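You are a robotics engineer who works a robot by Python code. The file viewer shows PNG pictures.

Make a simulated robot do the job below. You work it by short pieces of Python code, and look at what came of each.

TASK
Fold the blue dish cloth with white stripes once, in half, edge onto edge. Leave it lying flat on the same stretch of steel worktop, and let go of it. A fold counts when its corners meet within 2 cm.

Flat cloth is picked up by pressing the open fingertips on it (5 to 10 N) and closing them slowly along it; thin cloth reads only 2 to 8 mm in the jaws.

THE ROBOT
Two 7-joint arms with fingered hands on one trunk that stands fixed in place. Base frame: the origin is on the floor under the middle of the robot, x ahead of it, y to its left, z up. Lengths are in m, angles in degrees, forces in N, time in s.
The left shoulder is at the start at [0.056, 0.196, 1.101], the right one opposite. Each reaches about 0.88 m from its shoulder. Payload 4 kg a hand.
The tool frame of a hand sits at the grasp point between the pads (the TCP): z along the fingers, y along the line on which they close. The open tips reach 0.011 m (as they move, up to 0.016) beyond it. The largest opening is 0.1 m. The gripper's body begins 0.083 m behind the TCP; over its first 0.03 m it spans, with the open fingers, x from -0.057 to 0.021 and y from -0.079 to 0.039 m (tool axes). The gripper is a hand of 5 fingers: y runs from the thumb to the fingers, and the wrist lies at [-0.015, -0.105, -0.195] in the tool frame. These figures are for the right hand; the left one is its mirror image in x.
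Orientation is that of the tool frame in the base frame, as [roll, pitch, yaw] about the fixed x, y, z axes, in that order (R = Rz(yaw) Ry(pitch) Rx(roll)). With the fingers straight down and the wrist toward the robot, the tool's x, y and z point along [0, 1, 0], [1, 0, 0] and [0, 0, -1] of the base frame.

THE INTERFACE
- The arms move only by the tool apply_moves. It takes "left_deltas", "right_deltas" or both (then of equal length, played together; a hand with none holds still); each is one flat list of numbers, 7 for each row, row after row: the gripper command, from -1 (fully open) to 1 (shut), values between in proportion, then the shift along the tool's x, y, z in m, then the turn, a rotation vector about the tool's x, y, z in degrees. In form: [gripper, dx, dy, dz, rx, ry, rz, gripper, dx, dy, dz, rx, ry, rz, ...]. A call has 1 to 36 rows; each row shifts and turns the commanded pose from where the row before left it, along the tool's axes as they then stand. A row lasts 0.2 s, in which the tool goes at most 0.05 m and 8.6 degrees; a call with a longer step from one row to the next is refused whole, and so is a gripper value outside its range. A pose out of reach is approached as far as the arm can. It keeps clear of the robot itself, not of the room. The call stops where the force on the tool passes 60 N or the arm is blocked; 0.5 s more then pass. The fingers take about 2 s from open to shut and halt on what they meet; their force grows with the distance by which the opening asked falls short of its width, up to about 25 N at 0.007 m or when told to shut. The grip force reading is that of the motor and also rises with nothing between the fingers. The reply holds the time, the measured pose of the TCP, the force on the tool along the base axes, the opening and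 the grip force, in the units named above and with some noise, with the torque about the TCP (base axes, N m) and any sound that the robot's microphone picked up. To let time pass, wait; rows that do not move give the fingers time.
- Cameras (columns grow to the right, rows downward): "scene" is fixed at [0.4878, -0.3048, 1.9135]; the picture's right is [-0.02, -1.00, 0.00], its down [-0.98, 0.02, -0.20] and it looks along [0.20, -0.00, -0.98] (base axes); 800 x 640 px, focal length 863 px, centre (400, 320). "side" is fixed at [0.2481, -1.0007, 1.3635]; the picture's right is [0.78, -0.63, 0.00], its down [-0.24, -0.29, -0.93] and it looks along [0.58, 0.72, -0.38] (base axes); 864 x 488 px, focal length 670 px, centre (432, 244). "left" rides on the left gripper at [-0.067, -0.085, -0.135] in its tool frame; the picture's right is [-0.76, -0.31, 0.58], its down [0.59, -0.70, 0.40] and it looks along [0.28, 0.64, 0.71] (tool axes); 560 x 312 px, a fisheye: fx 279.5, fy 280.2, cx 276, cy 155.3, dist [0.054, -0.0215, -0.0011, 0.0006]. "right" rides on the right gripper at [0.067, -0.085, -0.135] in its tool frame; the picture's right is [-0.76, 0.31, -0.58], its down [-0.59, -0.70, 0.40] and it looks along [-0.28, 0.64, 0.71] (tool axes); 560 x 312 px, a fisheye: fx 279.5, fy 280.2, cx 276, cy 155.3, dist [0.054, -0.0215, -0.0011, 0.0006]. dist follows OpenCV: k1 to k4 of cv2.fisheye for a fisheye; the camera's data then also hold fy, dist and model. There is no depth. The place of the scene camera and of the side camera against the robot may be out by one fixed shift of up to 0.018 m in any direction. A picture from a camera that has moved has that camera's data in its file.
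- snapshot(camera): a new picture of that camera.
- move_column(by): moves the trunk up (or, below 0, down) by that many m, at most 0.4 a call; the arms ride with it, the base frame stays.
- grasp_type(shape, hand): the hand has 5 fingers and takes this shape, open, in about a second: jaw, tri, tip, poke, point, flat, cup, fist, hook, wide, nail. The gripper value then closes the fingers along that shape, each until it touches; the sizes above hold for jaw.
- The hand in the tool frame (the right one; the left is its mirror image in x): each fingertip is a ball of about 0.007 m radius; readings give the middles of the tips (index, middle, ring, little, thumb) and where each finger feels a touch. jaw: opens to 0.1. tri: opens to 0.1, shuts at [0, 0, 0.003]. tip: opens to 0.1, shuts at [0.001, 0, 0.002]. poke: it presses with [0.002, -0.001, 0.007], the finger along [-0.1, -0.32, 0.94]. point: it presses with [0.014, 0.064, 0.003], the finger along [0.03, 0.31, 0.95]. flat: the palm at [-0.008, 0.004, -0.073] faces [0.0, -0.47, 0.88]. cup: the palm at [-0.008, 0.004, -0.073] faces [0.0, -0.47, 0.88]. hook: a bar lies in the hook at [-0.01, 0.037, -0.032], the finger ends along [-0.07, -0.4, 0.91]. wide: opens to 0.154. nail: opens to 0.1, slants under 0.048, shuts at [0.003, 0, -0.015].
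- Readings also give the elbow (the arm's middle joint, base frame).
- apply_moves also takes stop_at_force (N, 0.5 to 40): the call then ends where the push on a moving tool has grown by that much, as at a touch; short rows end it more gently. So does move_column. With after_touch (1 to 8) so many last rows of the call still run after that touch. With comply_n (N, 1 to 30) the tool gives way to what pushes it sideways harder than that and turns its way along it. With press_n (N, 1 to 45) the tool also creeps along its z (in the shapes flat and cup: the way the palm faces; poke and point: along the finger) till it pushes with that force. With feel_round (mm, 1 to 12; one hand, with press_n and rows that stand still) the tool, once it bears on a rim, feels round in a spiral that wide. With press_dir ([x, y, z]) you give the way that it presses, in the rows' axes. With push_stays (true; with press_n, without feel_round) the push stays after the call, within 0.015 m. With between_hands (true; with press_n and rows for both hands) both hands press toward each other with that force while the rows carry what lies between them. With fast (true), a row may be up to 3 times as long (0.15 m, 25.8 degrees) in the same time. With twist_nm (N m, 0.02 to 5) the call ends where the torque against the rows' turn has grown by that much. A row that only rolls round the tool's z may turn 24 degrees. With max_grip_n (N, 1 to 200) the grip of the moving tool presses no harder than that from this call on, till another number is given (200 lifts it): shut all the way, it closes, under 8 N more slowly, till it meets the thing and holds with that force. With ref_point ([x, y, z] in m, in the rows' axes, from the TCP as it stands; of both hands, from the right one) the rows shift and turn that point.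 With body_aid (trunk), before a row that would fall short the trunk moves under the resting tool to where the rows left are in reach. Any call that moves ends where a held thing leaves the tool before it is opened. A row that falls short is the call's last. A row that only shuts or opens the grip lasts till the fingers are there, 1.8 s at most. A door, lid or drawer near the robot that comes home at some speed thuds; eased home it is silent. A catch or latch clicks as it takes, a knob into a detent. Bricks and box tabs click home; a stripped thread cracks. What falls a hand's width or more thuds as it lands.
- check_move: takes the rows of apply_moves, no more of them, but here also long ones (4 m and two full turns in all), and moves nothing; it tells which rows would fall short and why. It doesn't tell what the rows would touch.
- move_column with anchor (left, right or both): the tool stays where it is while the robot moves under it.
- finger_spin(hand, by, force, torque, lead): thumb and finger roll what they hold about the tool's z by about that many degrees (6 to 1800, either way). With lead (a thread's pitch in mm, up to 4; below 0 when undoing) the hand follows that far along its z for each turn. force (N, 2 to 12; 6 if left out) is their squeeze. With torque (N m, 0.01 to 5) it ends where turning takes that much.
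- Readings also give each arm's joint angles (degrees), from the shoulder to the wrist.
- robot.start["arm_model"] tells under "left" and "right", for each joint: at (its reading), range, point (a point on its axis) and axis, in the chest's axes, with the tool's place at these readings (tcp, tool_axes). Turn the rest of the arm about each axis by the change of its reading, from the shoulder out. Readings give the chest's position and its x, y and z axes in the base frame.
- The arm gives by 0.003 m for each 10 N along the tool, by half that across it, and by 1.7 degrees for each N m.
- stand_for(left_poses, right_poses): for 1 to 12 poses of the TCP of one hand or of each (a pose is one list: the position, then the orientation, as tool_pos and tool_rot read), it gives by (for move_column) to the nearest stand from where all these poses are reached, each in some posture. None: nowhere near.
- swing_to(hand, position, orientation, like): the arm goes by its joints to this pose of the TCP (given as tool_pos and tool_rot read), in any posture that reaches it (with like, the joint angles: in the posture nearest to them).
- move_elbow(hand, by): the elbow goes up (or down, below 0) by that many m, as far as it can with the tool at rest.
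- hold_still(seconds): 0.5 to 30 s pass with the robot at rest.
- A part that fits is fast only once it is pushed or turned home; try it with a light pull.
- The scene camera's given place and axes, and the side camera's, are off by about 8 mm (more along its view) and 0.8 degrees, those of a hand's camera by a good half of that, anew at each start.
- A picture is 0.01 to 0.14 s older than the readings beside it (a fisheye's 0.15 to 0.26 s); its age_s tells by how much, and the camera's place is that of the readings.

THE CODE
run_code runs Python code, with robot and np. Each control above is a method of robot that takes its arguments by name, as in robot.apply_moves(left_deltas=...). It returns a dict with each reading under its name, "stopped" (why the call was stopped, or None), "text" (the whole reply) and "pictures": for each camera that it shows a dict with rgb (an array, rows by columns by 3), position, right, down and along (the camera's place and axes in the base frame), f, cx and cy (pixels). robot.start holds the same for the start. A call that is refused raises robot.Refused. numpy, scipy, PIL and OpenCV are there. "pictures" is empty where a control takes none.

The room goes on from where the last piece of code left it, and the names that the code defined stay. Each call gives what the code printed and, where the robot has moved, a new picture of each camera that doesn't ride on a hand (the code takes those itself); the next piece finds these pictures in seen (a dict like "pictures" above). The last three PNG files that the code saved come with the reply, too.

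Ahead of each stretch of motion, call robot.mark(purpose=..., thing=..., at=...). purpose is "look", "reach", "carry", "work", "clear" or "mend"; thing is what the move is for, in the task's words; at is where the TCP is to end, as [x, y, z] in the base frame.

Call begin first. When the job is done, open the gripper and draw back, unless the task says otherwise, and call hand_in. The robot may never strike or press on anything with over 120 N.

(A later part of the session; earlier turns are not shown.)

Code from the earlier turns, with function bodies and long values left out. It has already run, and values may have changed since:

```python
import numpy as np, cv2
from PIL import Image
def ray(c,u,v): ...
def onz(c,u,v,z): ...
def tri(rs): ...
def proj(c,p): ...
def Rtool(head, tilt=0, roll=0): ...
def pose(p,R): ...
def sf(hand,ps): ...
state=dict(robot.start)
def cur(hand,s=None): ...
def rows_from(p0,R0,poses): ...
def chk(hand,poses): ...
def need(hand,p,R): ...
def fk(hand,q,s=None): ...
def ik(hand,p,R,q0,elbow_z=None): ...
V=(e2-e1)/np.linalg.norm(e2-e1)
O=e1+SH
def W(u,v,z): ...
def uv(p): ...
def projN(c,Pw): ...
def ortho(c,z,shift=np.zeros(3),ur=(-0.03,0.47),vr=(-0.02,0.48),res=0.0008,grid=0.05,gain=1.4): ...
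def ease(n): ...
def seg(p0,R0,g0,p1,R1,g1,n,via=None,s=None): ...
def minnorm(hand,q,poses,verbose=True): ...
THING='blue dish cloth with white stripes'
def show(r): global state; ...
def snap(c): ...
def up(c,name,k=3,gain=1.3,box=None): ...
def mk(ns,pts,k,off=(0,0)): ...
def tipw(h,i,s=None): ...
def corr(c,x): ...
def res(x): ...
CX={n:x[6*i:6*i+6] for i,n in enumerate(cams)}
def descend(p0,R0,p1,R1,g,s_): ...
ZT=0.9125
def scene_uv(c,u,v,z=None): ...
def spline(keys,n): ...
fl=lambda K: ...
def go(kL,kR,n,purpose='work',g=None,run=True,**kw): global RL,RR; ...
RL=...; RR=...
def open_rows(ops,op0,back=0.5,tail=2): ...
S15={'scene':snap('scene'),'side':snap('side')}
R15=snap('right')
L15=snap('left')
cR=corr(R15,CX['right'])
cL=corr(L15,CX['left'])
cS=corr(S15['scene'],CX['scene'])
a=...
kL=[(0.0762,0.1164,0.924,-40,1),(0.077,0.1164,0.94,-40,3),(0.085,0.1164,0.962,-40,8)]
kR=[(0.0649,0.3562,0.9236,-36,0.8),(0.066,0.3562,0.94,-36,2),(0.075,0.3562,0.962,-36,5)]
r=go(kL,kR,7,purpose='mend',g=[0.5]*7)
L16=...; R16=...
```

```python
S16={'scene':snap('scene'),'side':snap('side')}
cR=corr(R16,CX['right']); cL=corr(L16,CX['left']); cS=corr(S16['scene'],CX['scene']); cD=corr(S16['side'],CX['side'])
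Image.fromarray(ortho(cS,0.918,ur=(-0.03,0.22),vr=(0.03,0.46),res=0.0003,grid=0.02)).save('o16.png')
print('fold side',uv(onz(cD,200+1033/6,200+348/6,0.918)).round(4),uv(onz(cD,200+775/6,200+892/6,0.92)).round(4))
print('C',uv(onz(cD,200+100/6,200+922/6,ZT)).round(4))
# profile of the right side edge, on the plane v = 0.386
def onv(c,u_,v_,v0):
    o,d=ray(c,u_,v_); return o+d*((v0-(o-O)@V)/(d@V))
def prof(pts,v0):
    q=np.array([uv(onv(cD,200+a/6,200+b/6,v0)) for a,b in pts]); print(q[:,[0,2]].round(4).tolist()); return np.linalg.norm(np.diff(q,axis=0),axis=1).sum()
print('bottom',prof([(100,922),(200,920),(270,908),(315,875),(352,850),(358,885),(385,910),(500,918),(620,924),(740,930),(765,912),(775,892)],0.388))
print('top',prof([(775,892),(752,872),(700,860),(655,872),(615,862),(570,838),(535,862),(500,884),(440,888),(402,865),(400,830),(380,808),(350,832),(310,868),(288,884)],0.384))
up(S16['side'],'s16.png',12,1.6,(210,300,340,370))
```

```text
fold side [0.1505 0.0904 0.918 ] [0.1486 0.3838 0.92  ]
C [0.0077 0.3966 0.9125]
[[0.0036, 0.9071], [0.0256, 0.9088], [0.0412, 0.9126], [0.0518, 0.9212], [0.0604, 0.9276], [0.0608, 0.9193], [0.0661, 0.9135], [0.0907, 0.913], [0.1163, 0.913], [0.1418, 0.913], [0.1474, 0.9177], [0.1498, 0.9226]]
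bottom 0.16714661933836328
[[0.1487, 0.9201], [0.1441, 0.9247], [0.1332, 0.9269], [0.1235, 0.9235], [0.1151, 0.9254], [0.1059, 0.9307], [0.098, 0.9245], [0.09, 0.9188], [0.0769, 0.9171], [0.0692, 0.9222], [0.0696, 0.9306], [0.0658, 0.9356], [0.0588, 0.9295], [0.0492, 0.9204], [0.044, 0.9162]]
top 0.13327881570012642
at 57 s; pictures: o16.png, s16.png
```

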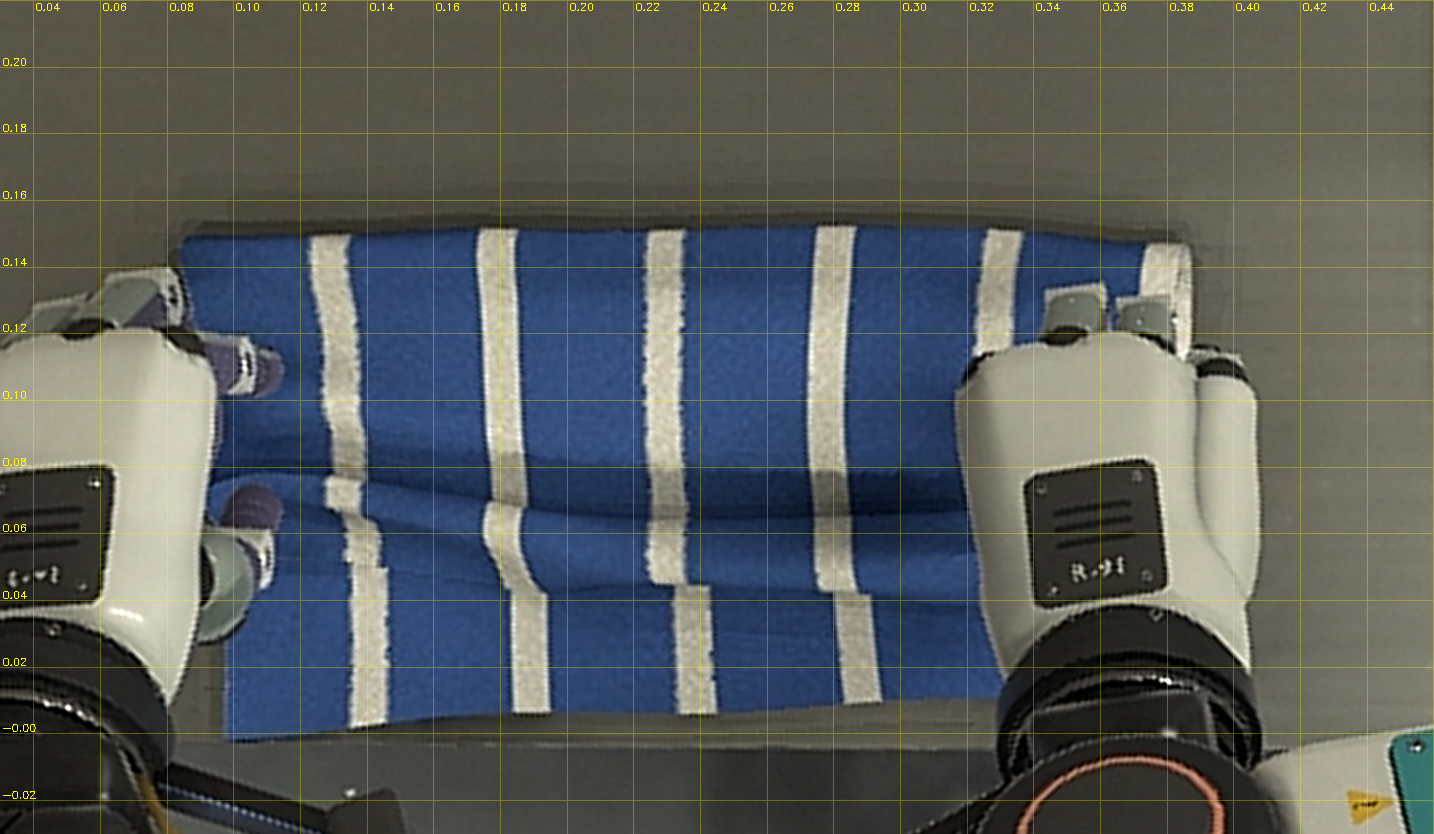

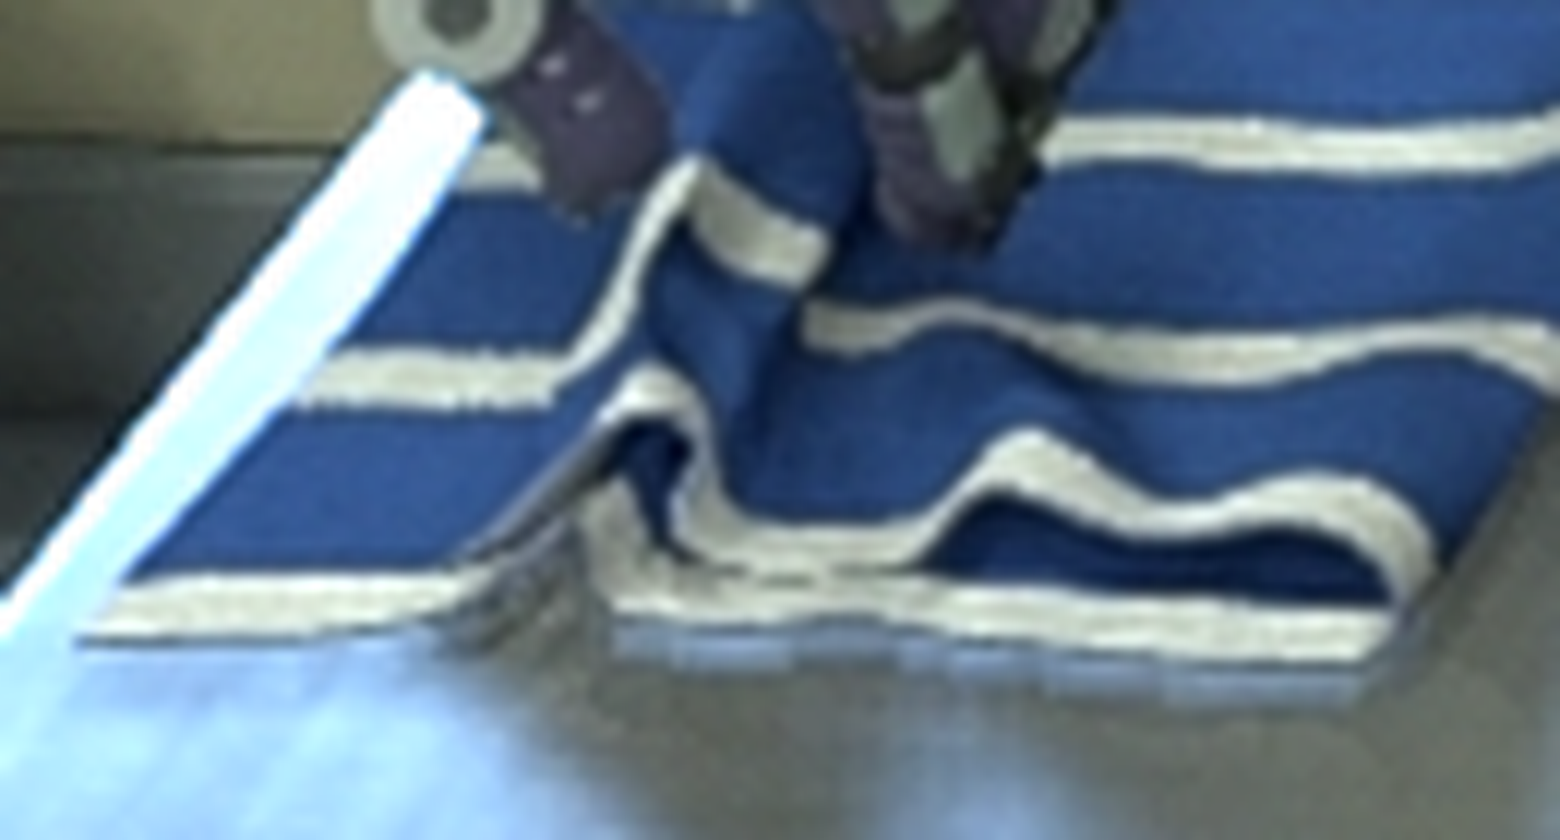

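```python
thL=np.array(state['left_fingertips'][4]); thR=np.array(state['right_fingertips'][4])
def tk(k,th):  # thumb key -> TCP key
    p=uv(W(*k[:3])-Rtool(k[3],k[4])@th); return (*p,k[3],k[4])
sL=(*uv(cur('left')[0]),-40,8); sR=(*uv(cur('right')[0]),-36,5)
kL=[sL]+[tk(k,thL) for k in [(0.108,0.113,0.957,-40,20),(0.138,0.110,0.948,-39,29),(0.144,0.109,0.937,-39,30),(0.139,0.109,0.9305,-39,29),(0.132,0.109,0.922,-39,28)]]
kR=[sR]+[tk(k,thR) for k in [(0.100,0.363,0.957,-36,12),(0.134,0.368,0.950,-36,17),(0.142,0.369,0.940,-36,18),(0.135,0.369,0.9325,-36,18),(0.122,0.369,0.922,-36,18)]]
_=minnorm('left',state['left_joint angles'],fl(kL))
r=go(kL,kR,16,purpose='mend',g=[0.5]*16)
if r:
    for h in ['left','right']: print(h,[uv(tipw(h,i)).round(4) for i in range(5)])
    R17=snap('right'); L17=snap('left'); up(R17,'r17.png',3); up(L17,'l17.png',3)
    up(snap('side'),'s17.png',6,1.4,(200,200,440,380))
```

```text
[0.085 0.115 0.96 ] [100.  -2. -87.  40.  87. -49.   2.] elbow [-0.361  0.156  1.117] err 0.0
[0.126 0.112 0.966] [ 97.  -4. -85.  36.  86. -36.  -0.] elbow [-0.353  0.167  1.1  ] err 0.0
[0.155 0.109 0.959] [ 93.  -7. -83.  31.  85. -25.  -4.] elbow [-0.343  0.182  1.081] err 0.0
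[0.16  0.108 0.949] [ 92.  -9. -80.  26.  88. -23. -11.] elbow [-0.336  0.195  1.073] err 0.0
[0.156 0.108 0.942] [ 91.  -8. -82.  28.  86. -23.  -7.] elbow [-0.34   0.188  1.071] err 0.0
[0.149 0.108 0.933] [ 91.  -6. -84.  32.  84. -23.  -2.] elbow [-0.347  0.177  1.069] err 0.0
every row is in reach
stopped: None t 60.5
left uv [0.1486 0.1098 0.9313] rot [152.0, 0.1, 51.0] F [-0.3, -0.1, 0.8] T [-0.02, -0.01, 0.01] gap 0.0236 grip 0.1 
   q [90.1, -6.0, -82.5, 32.1, 82.3, -23.5, -3.0] elbow [-0.348  0.183  1.069] 
   tips [[-0.006, 0.0185, 0.0045], [0.0105, 0.0198, 0.0039], [0.0279, 0.0201, 0.0011], [0.0431, 0.024, -0.0108], [0.0006, -0.0201, 0.0019]]
right uv [0.1391 0.3659 0.9315] rot [162.3, 0.0, 54.1] F [0.1, 0.0, 0.7] T [0.0, 0.02, -0.01] gap 0.024 grip 0.0 
   q [98.6, 62.1, -95.3, 112.3, 34.5, -84.6, 90.9] elbow [-0.021  0.723  1.107] 
   tips [[0.0068, 0.0208, 0.0046], [-0.0109, 0.0199, 0.0044], [-0.0267, 0.0201, -0.0005], [-0.043, 0.0239, -0.0107], [0.0001, -0.0203, 0.0033]]
chest [0.0366, 0.0, 1.1069]
{"left joints allow a turn about the tool's z of": [0.0, 0.0], "right joints allow a turn about the tool's z of": [100.0, -230.0]}
left [array([0.1676, 0.1139, 0.936 ]), array([0.1668, 0.0974, 0.9371]), array([0.1641, 0.0802, 0.9397]), array([0.1604, 0.0653, 0.952 ]), array([0.1318, 0.1108, 0.9202])]
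right [array([0.159 , 0.356 , 0.9334]), array([0.1608, 0.3736, 0.9334]), array([0.1619, 0.3894, 0.9381]), array([0.1649, 0.4054, 0.949 ]), array([0.1209, 0.3686, 0.9222])]
at 61 s; pictures: scene, side, r17.png, l17.png, s17.png
```

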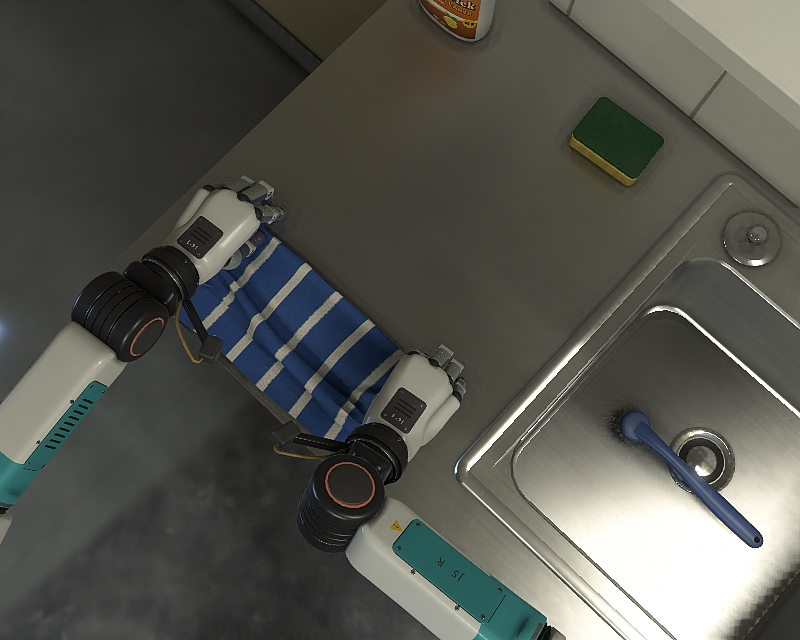

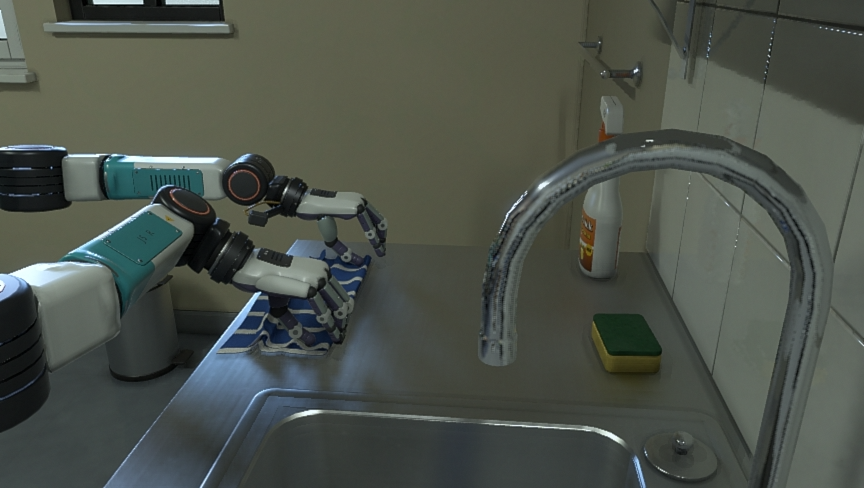

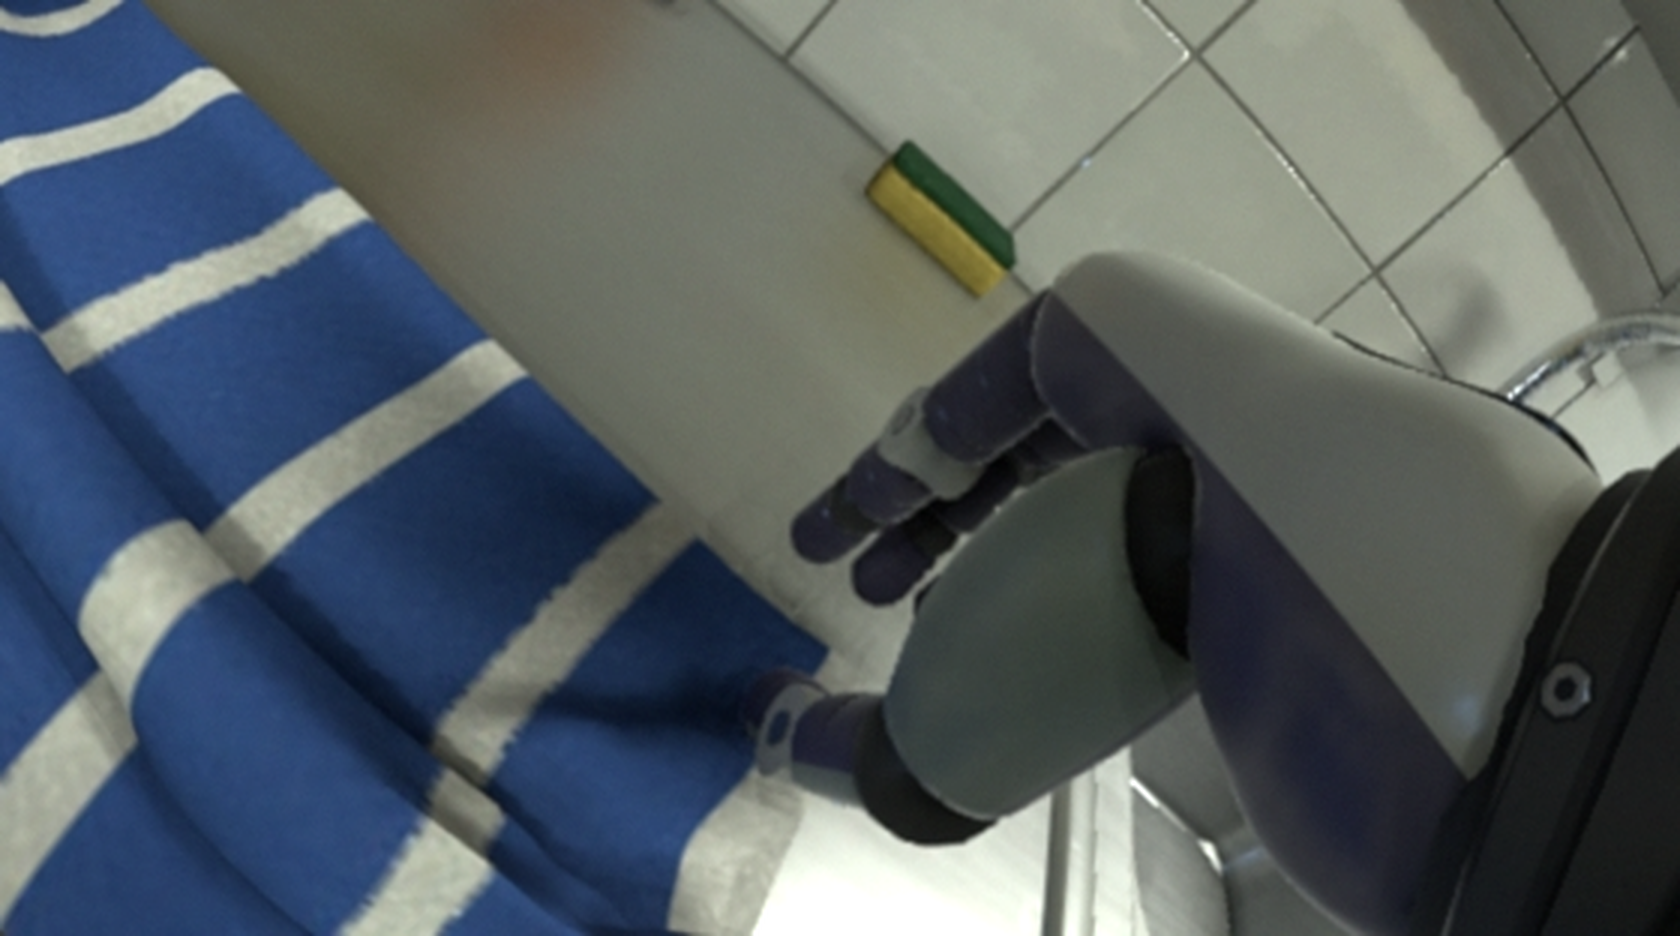

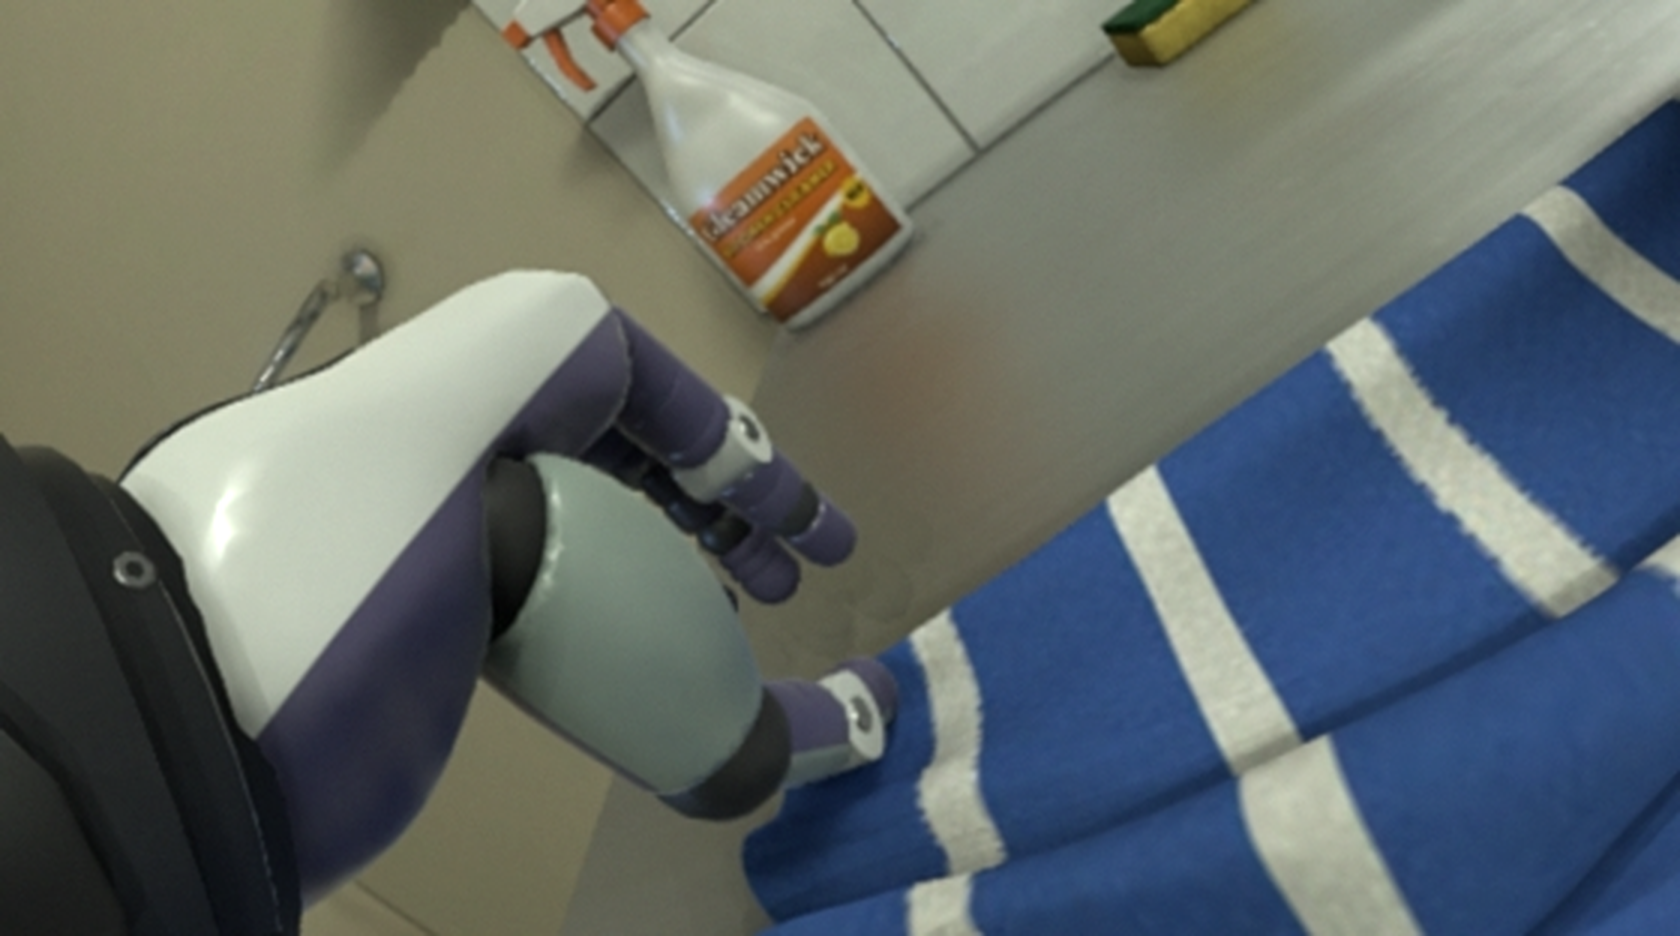

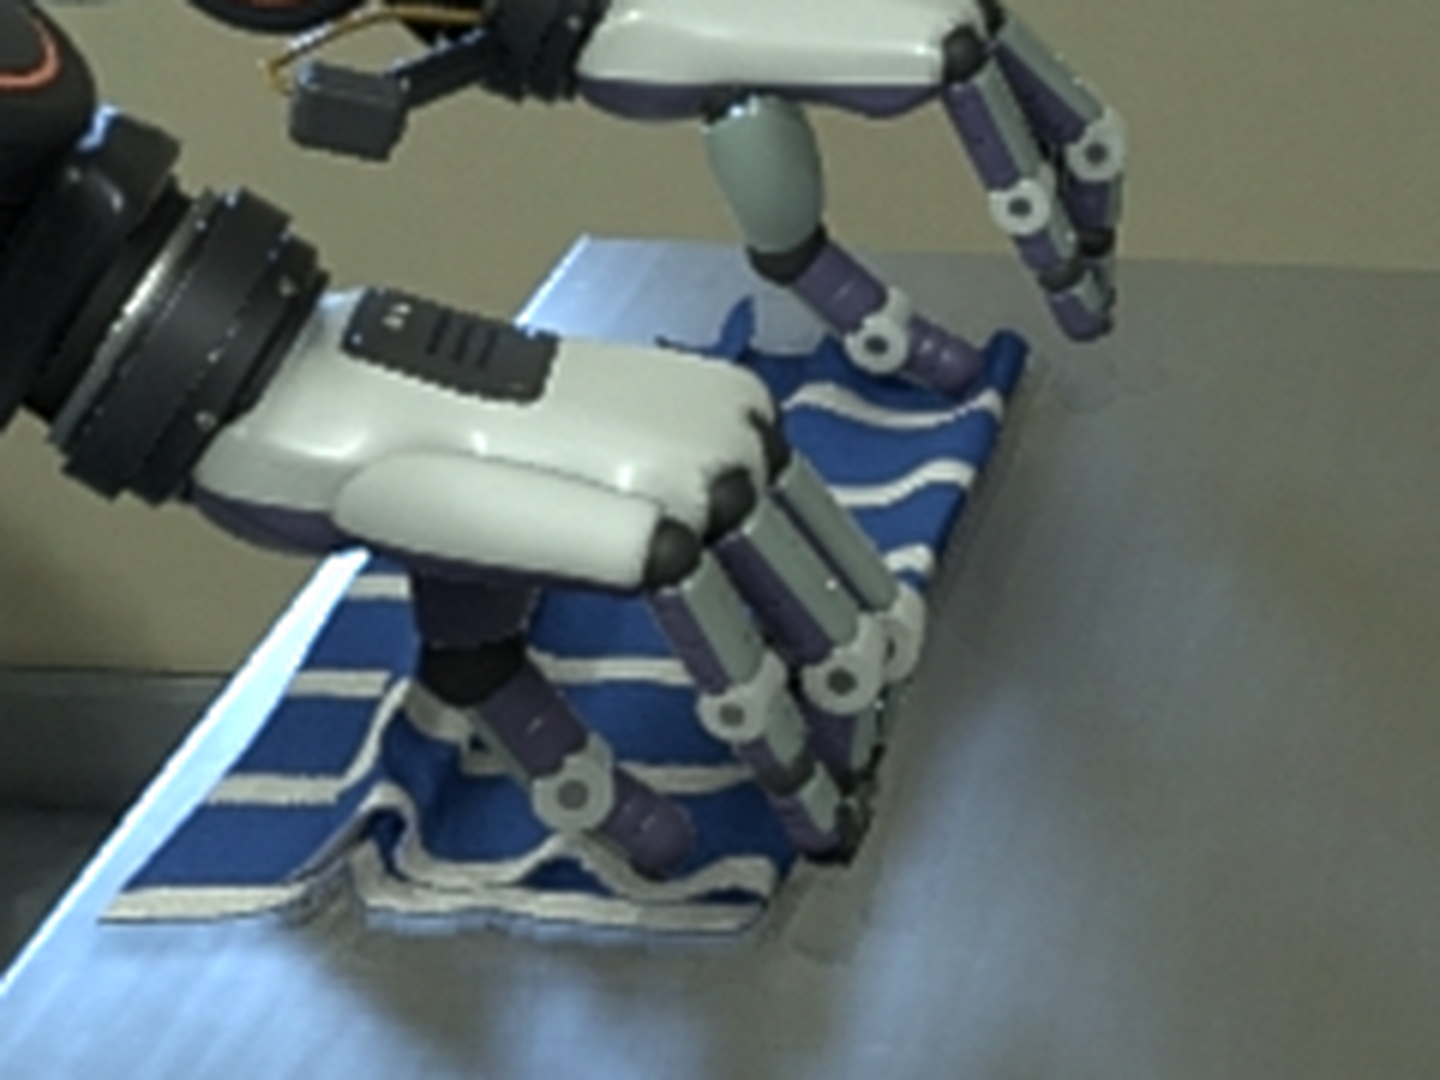

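```python
S17={'scene':snap('scene'),'side':snap('side')}
cR=corr(R16,CX['right']); cD=corr(S16['side'],CX['side'])
for n,a,b in [('ridge s5 outer',(651,664),(700,165)),('ridge s5 inner',(615,628),(690,155)),('edge s5 outer',(585,745),(560,385)),('valley s5',(645,612),(808,345)),('ridge side',(748,752),(655,368))]:
    p,e=tri([ray(cR,a[0]/3,a[1]/3),ray(cD,210+b[0]/12,300+b[1]/12)]); print(n,uv(p).round(4),np.round(e,4))
up(R16,'r16c.png',9,1.7,(150,170,290,300))
up(S17['side'],'s17.png',12,1.6,(210,300,340,370))
```

```text
ridge s5 outer [0.0549 0.3358 0.938 ] [0.0019 0.0019]
ridge s5 inner [0.0536 0.3272 0.9364] [0.0011 0.0011]
edge s5 outer [0.0402 0.34   0.9134] [0.0004 0.0004]
valley s5 [0.0697 0.3339 0.9187] [0.0036 0.0036]
ridge side [0.0587 0.3662 0.9298] [0.0023 0.0023]
at 61 s; pictures: r16c.png, s17.png
```

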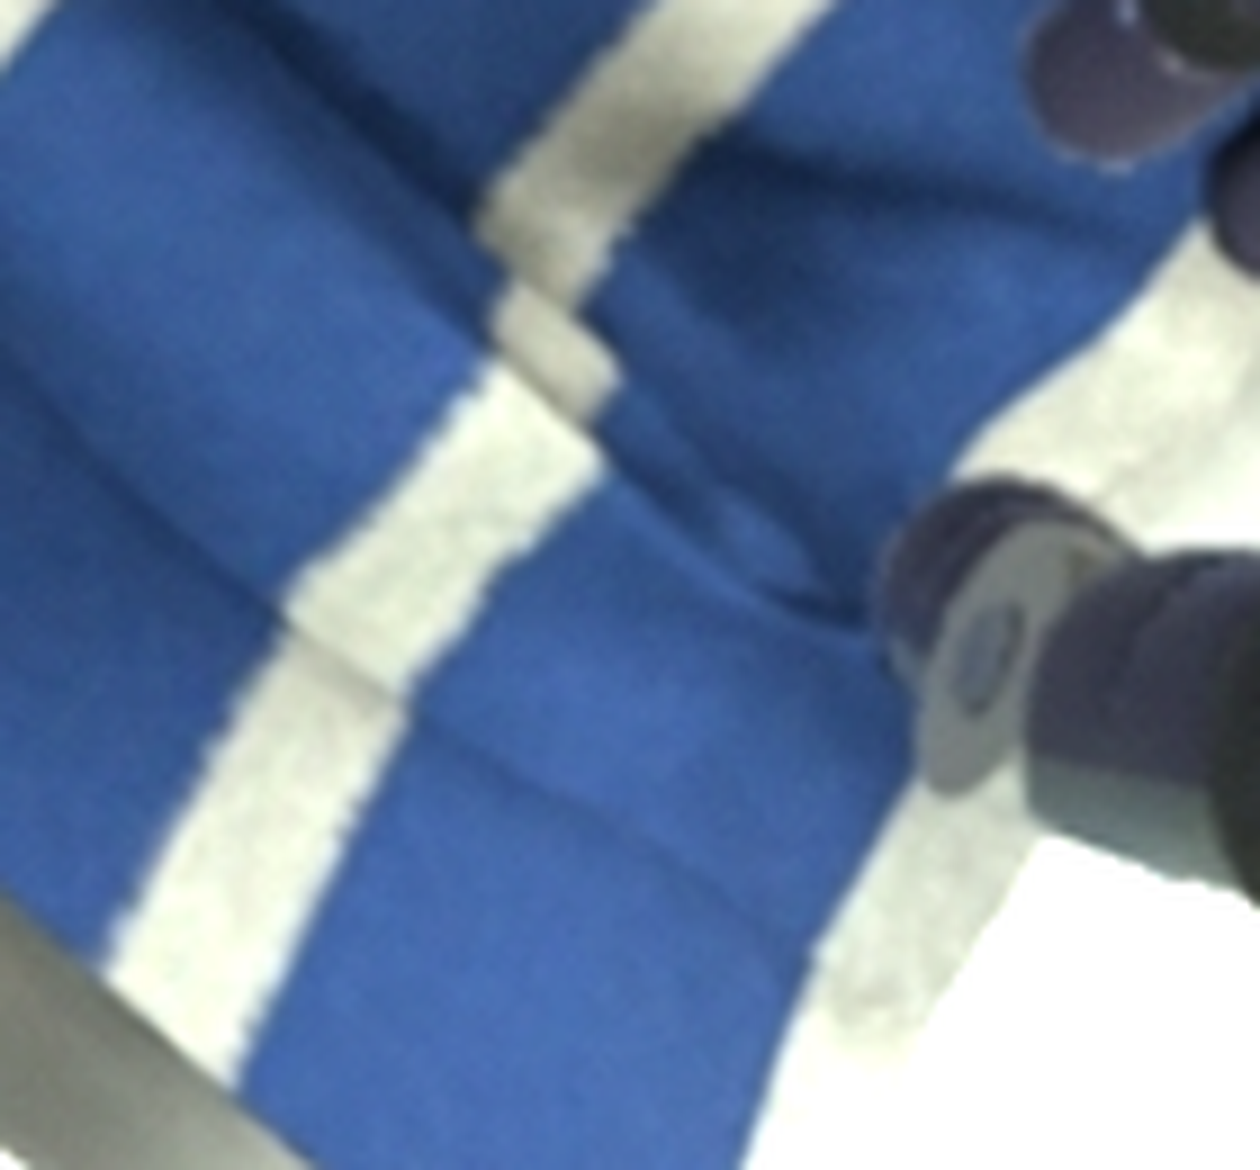

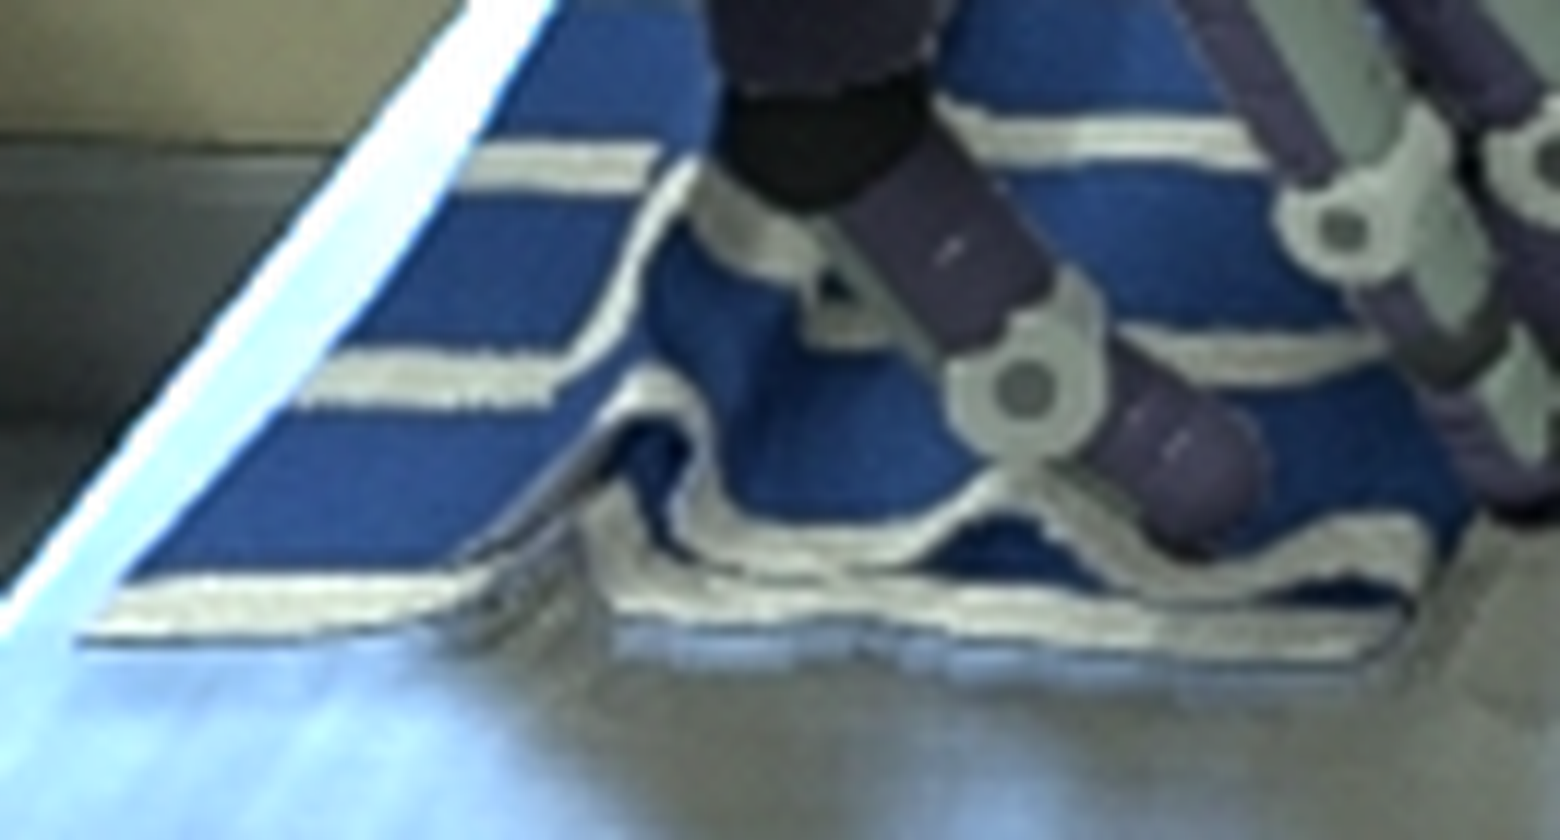

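```python
def go1(hand,k,n,purpose,g=None,extra=None,run=True,**kw):
    global RL,RR
    path=spline(k,n)
    if g is not None: path=[(gg,p,R) for gg,(_,p,R) in zip(g,path)]
    d=rows_from(W(*k[0][:3]),Rtool(*k[0][3:]),path)
    for gg in (extra or []): d+=[float(gg),0,0,0,0,0,0]
    t=robot.check_move(**{hand+'_deltas':d})['text']; print(t.split('\n')[0])
    if 'every row is in reach' in t and run:
        robot.mark(purpose=purpose,thing=THING,at=[float(x) for x in path[-1][1]])
        r=robot.apply_moves(**{hand+'_deltas':d},**kw); show(r)
        if hand=='left': RL=path[-1][2]
        else: RR=path[-1][2]
        for h in ['left','right']: print(h,[uv(tipw(h,i)).round(4) for i in range(5)])
        return r
    print(t)
kR=[(*uv(cur('right')[0]),-36,18),(0.133,0.363,0.953,-36,15),(0.10,0.352,0.962,-36,8),(0.066,0.341,0.957,-37,2),(0.058,0.338,0.947,-38,1),(0.058,0.338,0.9355,-38,1)]
r=go1('right',kR,14,'mend',g=[0.5]*14,extra=[0.7,0.85,1,1])
if r:
    R18=snap('right'); up(R18,'r18.png',3)
    up(snap('side'),'s18.png',9,1.5,(200,270,380,370))
```

```text
every row is in reach
stopped: None t 66.1
left uv [0.1485 0.1096 0.9313] rot [152.0, 0.1, 51.0] F [-0.4, 0.2, 1.1] T [0.02, -0.01, 0.01] gap 0.0236 grip 0.0 
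   q [90.1, -6.0, -82.5, 32.1, 82.3, -23.5, -3.0] elbow [-0.348  0.183  1.069] 
   tips [[-0.006, 0.0185, 0.0045], [0.0105, 0.0198, 0.0039], [0.0279, 0.0201, 0.0011], [0.0431, 0.024, -0.0108], [0.0006, -0.0201, 0.0019]]
right uv [0.0583 0.3394 0.9343] rot [178.9, -0.1, 52.1] F [7.0, -1.0, 0.4] T [-0.05, -0.09, -0.02] gap 0.0027 grip 24.9 
   q [102.0, 55.3, -92.2, 112.3, 55.4, -93.6, 93.4] elbow [-0.016  0.683  1.123] 
   tips [[0.0018, 0.0109, 0.0026], [-0.0114, 0.0063, 0.0034], [-0.0272, 0.0056, 0.0004], [-0.0425, 0.0057, -0.0117], [-0.0014, 0.0, -0.0011]]
chest [0.0366, 0.0, 1.1066]
{'left_mean force': [0.02, 0.04, 0.06], 'right_mean force': [0.47, -0.24, 0.06], "right joints allow a turn about the tool's z of": [100.0, -230.0]}
left [array([0.1675, 0.1137, 0.936 ]), array([0.1667, 0.0972, 0.9371]), array([0.164 , 0.08  , 0.9397]), array([0.1604, 0.0651, 0.952 ]), array([0.1317, 0.1106, 0.9202])]
right [array([0.0689, 0.3363, 0.9319]), array([0.0659, 0.35  , 0.931 ]), array([0.067 , 0.3658, 0.934 ]), array([0.0687, 0.381 , 0.946 ]), array([0.0584, 0.3408, 0.9354])]
at 66 s; pictures: scene, side, r18.png, s18.png
```

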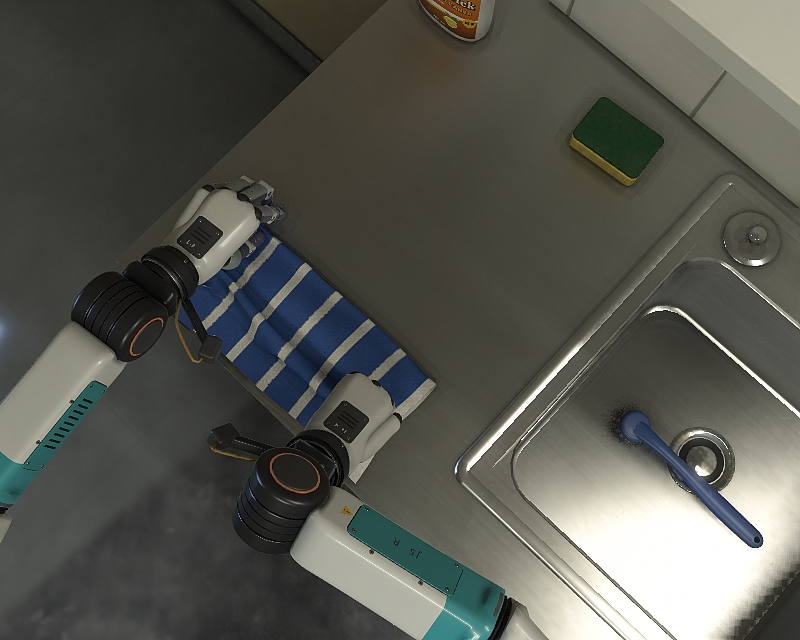

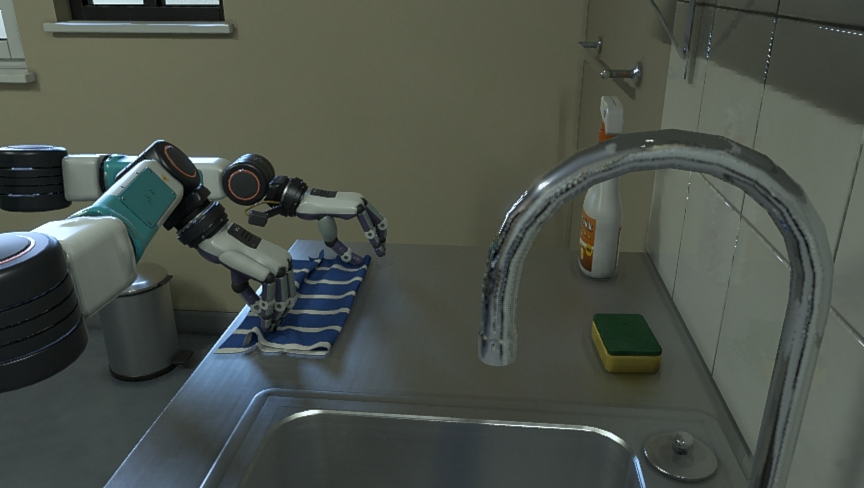

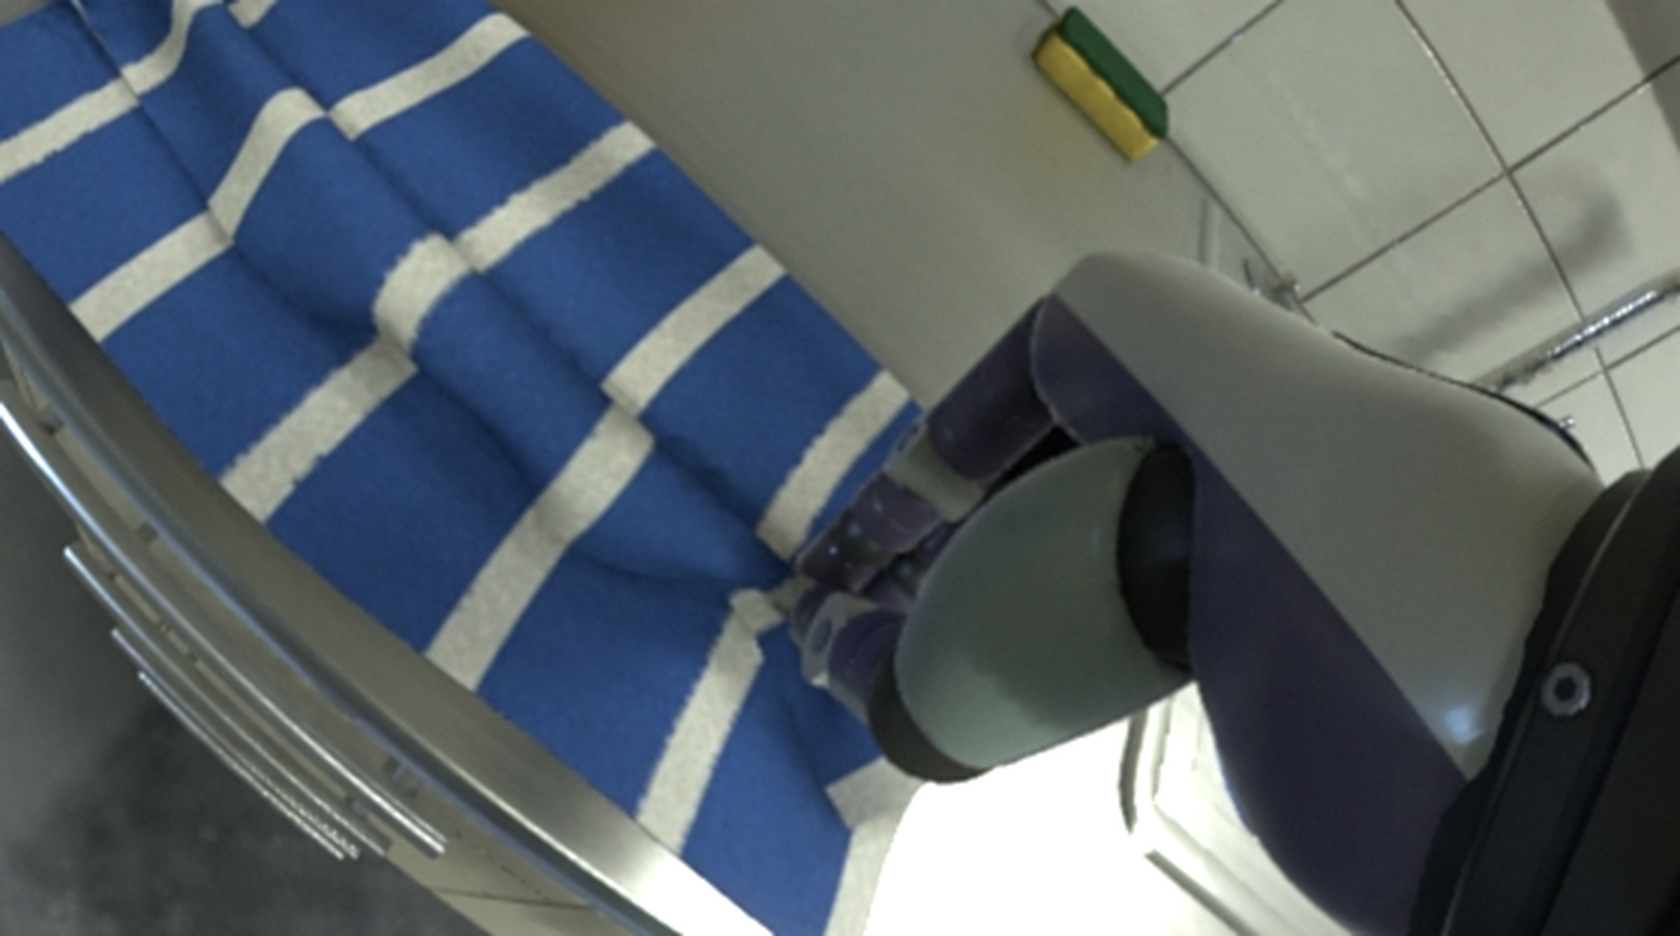

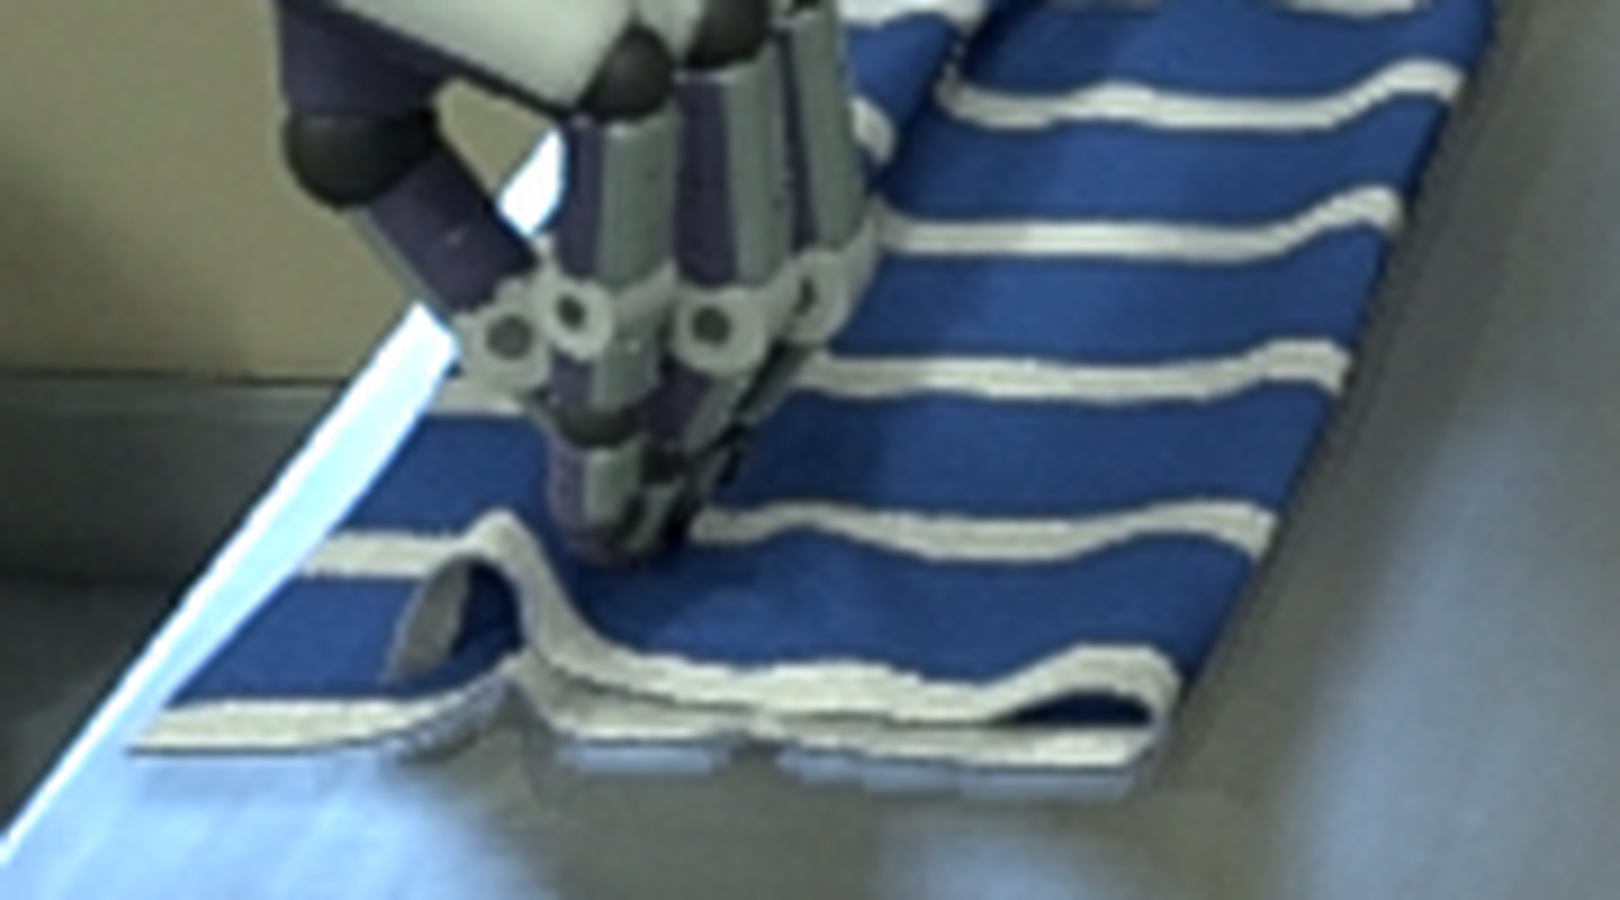

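```python
cD=corr(seen['side'],CX['side'])
print('apex',uv(onz(cD,200+1178/9,270+700/9,0.92)).round(4),'C',uv(onz(cD,200+130/9,270+750/9,ZT)).round(4))
kR=[(0.058,0.338,0.9355,-38,1),(0.051,0.3385,0.942,-38,2),(0.037,0.339,0.944,-38,3)]
r=go1('right',kR,6,'mend',g=[1]*6)
if r:
    R19=snap('right'); up(R19,'r19.png',3)
    S19={'scene':snap('scene'),'side':snap('side')}
    up(S19['side'],'s19.png',9,1.5,(200,270,380,370))
    Image.fromarray(ortho(corr(S19['scene'],CX['scene']),0.918,ur=(-0.03,0.22),vr=(0.03,0.46),res=0.0003,grid=0.02)).save('o19.png')
```

```text
apex [0.1503 0.3815 0.92  ] C [0.0046 0.3961 0.9125]
every row is in reach
stopped: None t 67.9
left uv [0.1485 0.1096 0.9313] rot [152.0, 0.1, 51.0] F [-0.2, -0.2, -0.1] T [0.02, 0.01, -0.02] gap 0.0236 grip 0.1 
   q [90.1, -6.0, -82.5, 32.1, 82.3, -23.5, -3.0] elbow [-0.348  0.183  1.069] 
   tips [[-0.006, 0.0185, 0.0045], [0.0105, 0.0198, 0.0039], [0.0279, 0.0201, 0.0011], [0.0431, 0.024, -0.0108], [0.0006, -0.0201, 0.0019]]
right uv [0.036  0.3395 0.9437] rot [176.9, -0.1, 51.9] F [0.5, 0.1, -0.2] T [-0.01, 0.03, 0.01] gap 0.0026 grip 24.6 
   q [102.5, 54.8, -91.6, 116.9, 54.6, -97.3, 97.1] elbow [-0.016  0.68   1.128] 
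   tips [[0.0018, 0.0109, 0.0026], [-0.0114, 0.0063, 0.0034], [-0.028, 0.004, 0.0002], [-0.0425, 0.0057, -0.0117], [-0.0017, 0.0003, -0.0005]]
chest [0.0366, 0.0, 1.1066]
{"right joints allow a turn about the tool's z of": [90.0, -240.0]}
left [array([0.1675, 0.1137, 0.936 ]), array([0.1667, 0.0972, 0.9371]), array([0.164 , 0.08  , 0.9397]), array([0.1604, 0.0651, 0.952 ]), array([0.1317, 0.1106, 0.9202])]
right [array([0.0467, 0.3364, 0.9417]), array([0.0437, 0.3501, 0.9406]), array([0.0432, 0.3668, 0.9437]), array([0.0459, 0.3811, 0.9556]), array([0.0365, 0.3411, 0.9442])]
at 68 s; pictures: scene, side, r19.png, s19.png, o19.png
```

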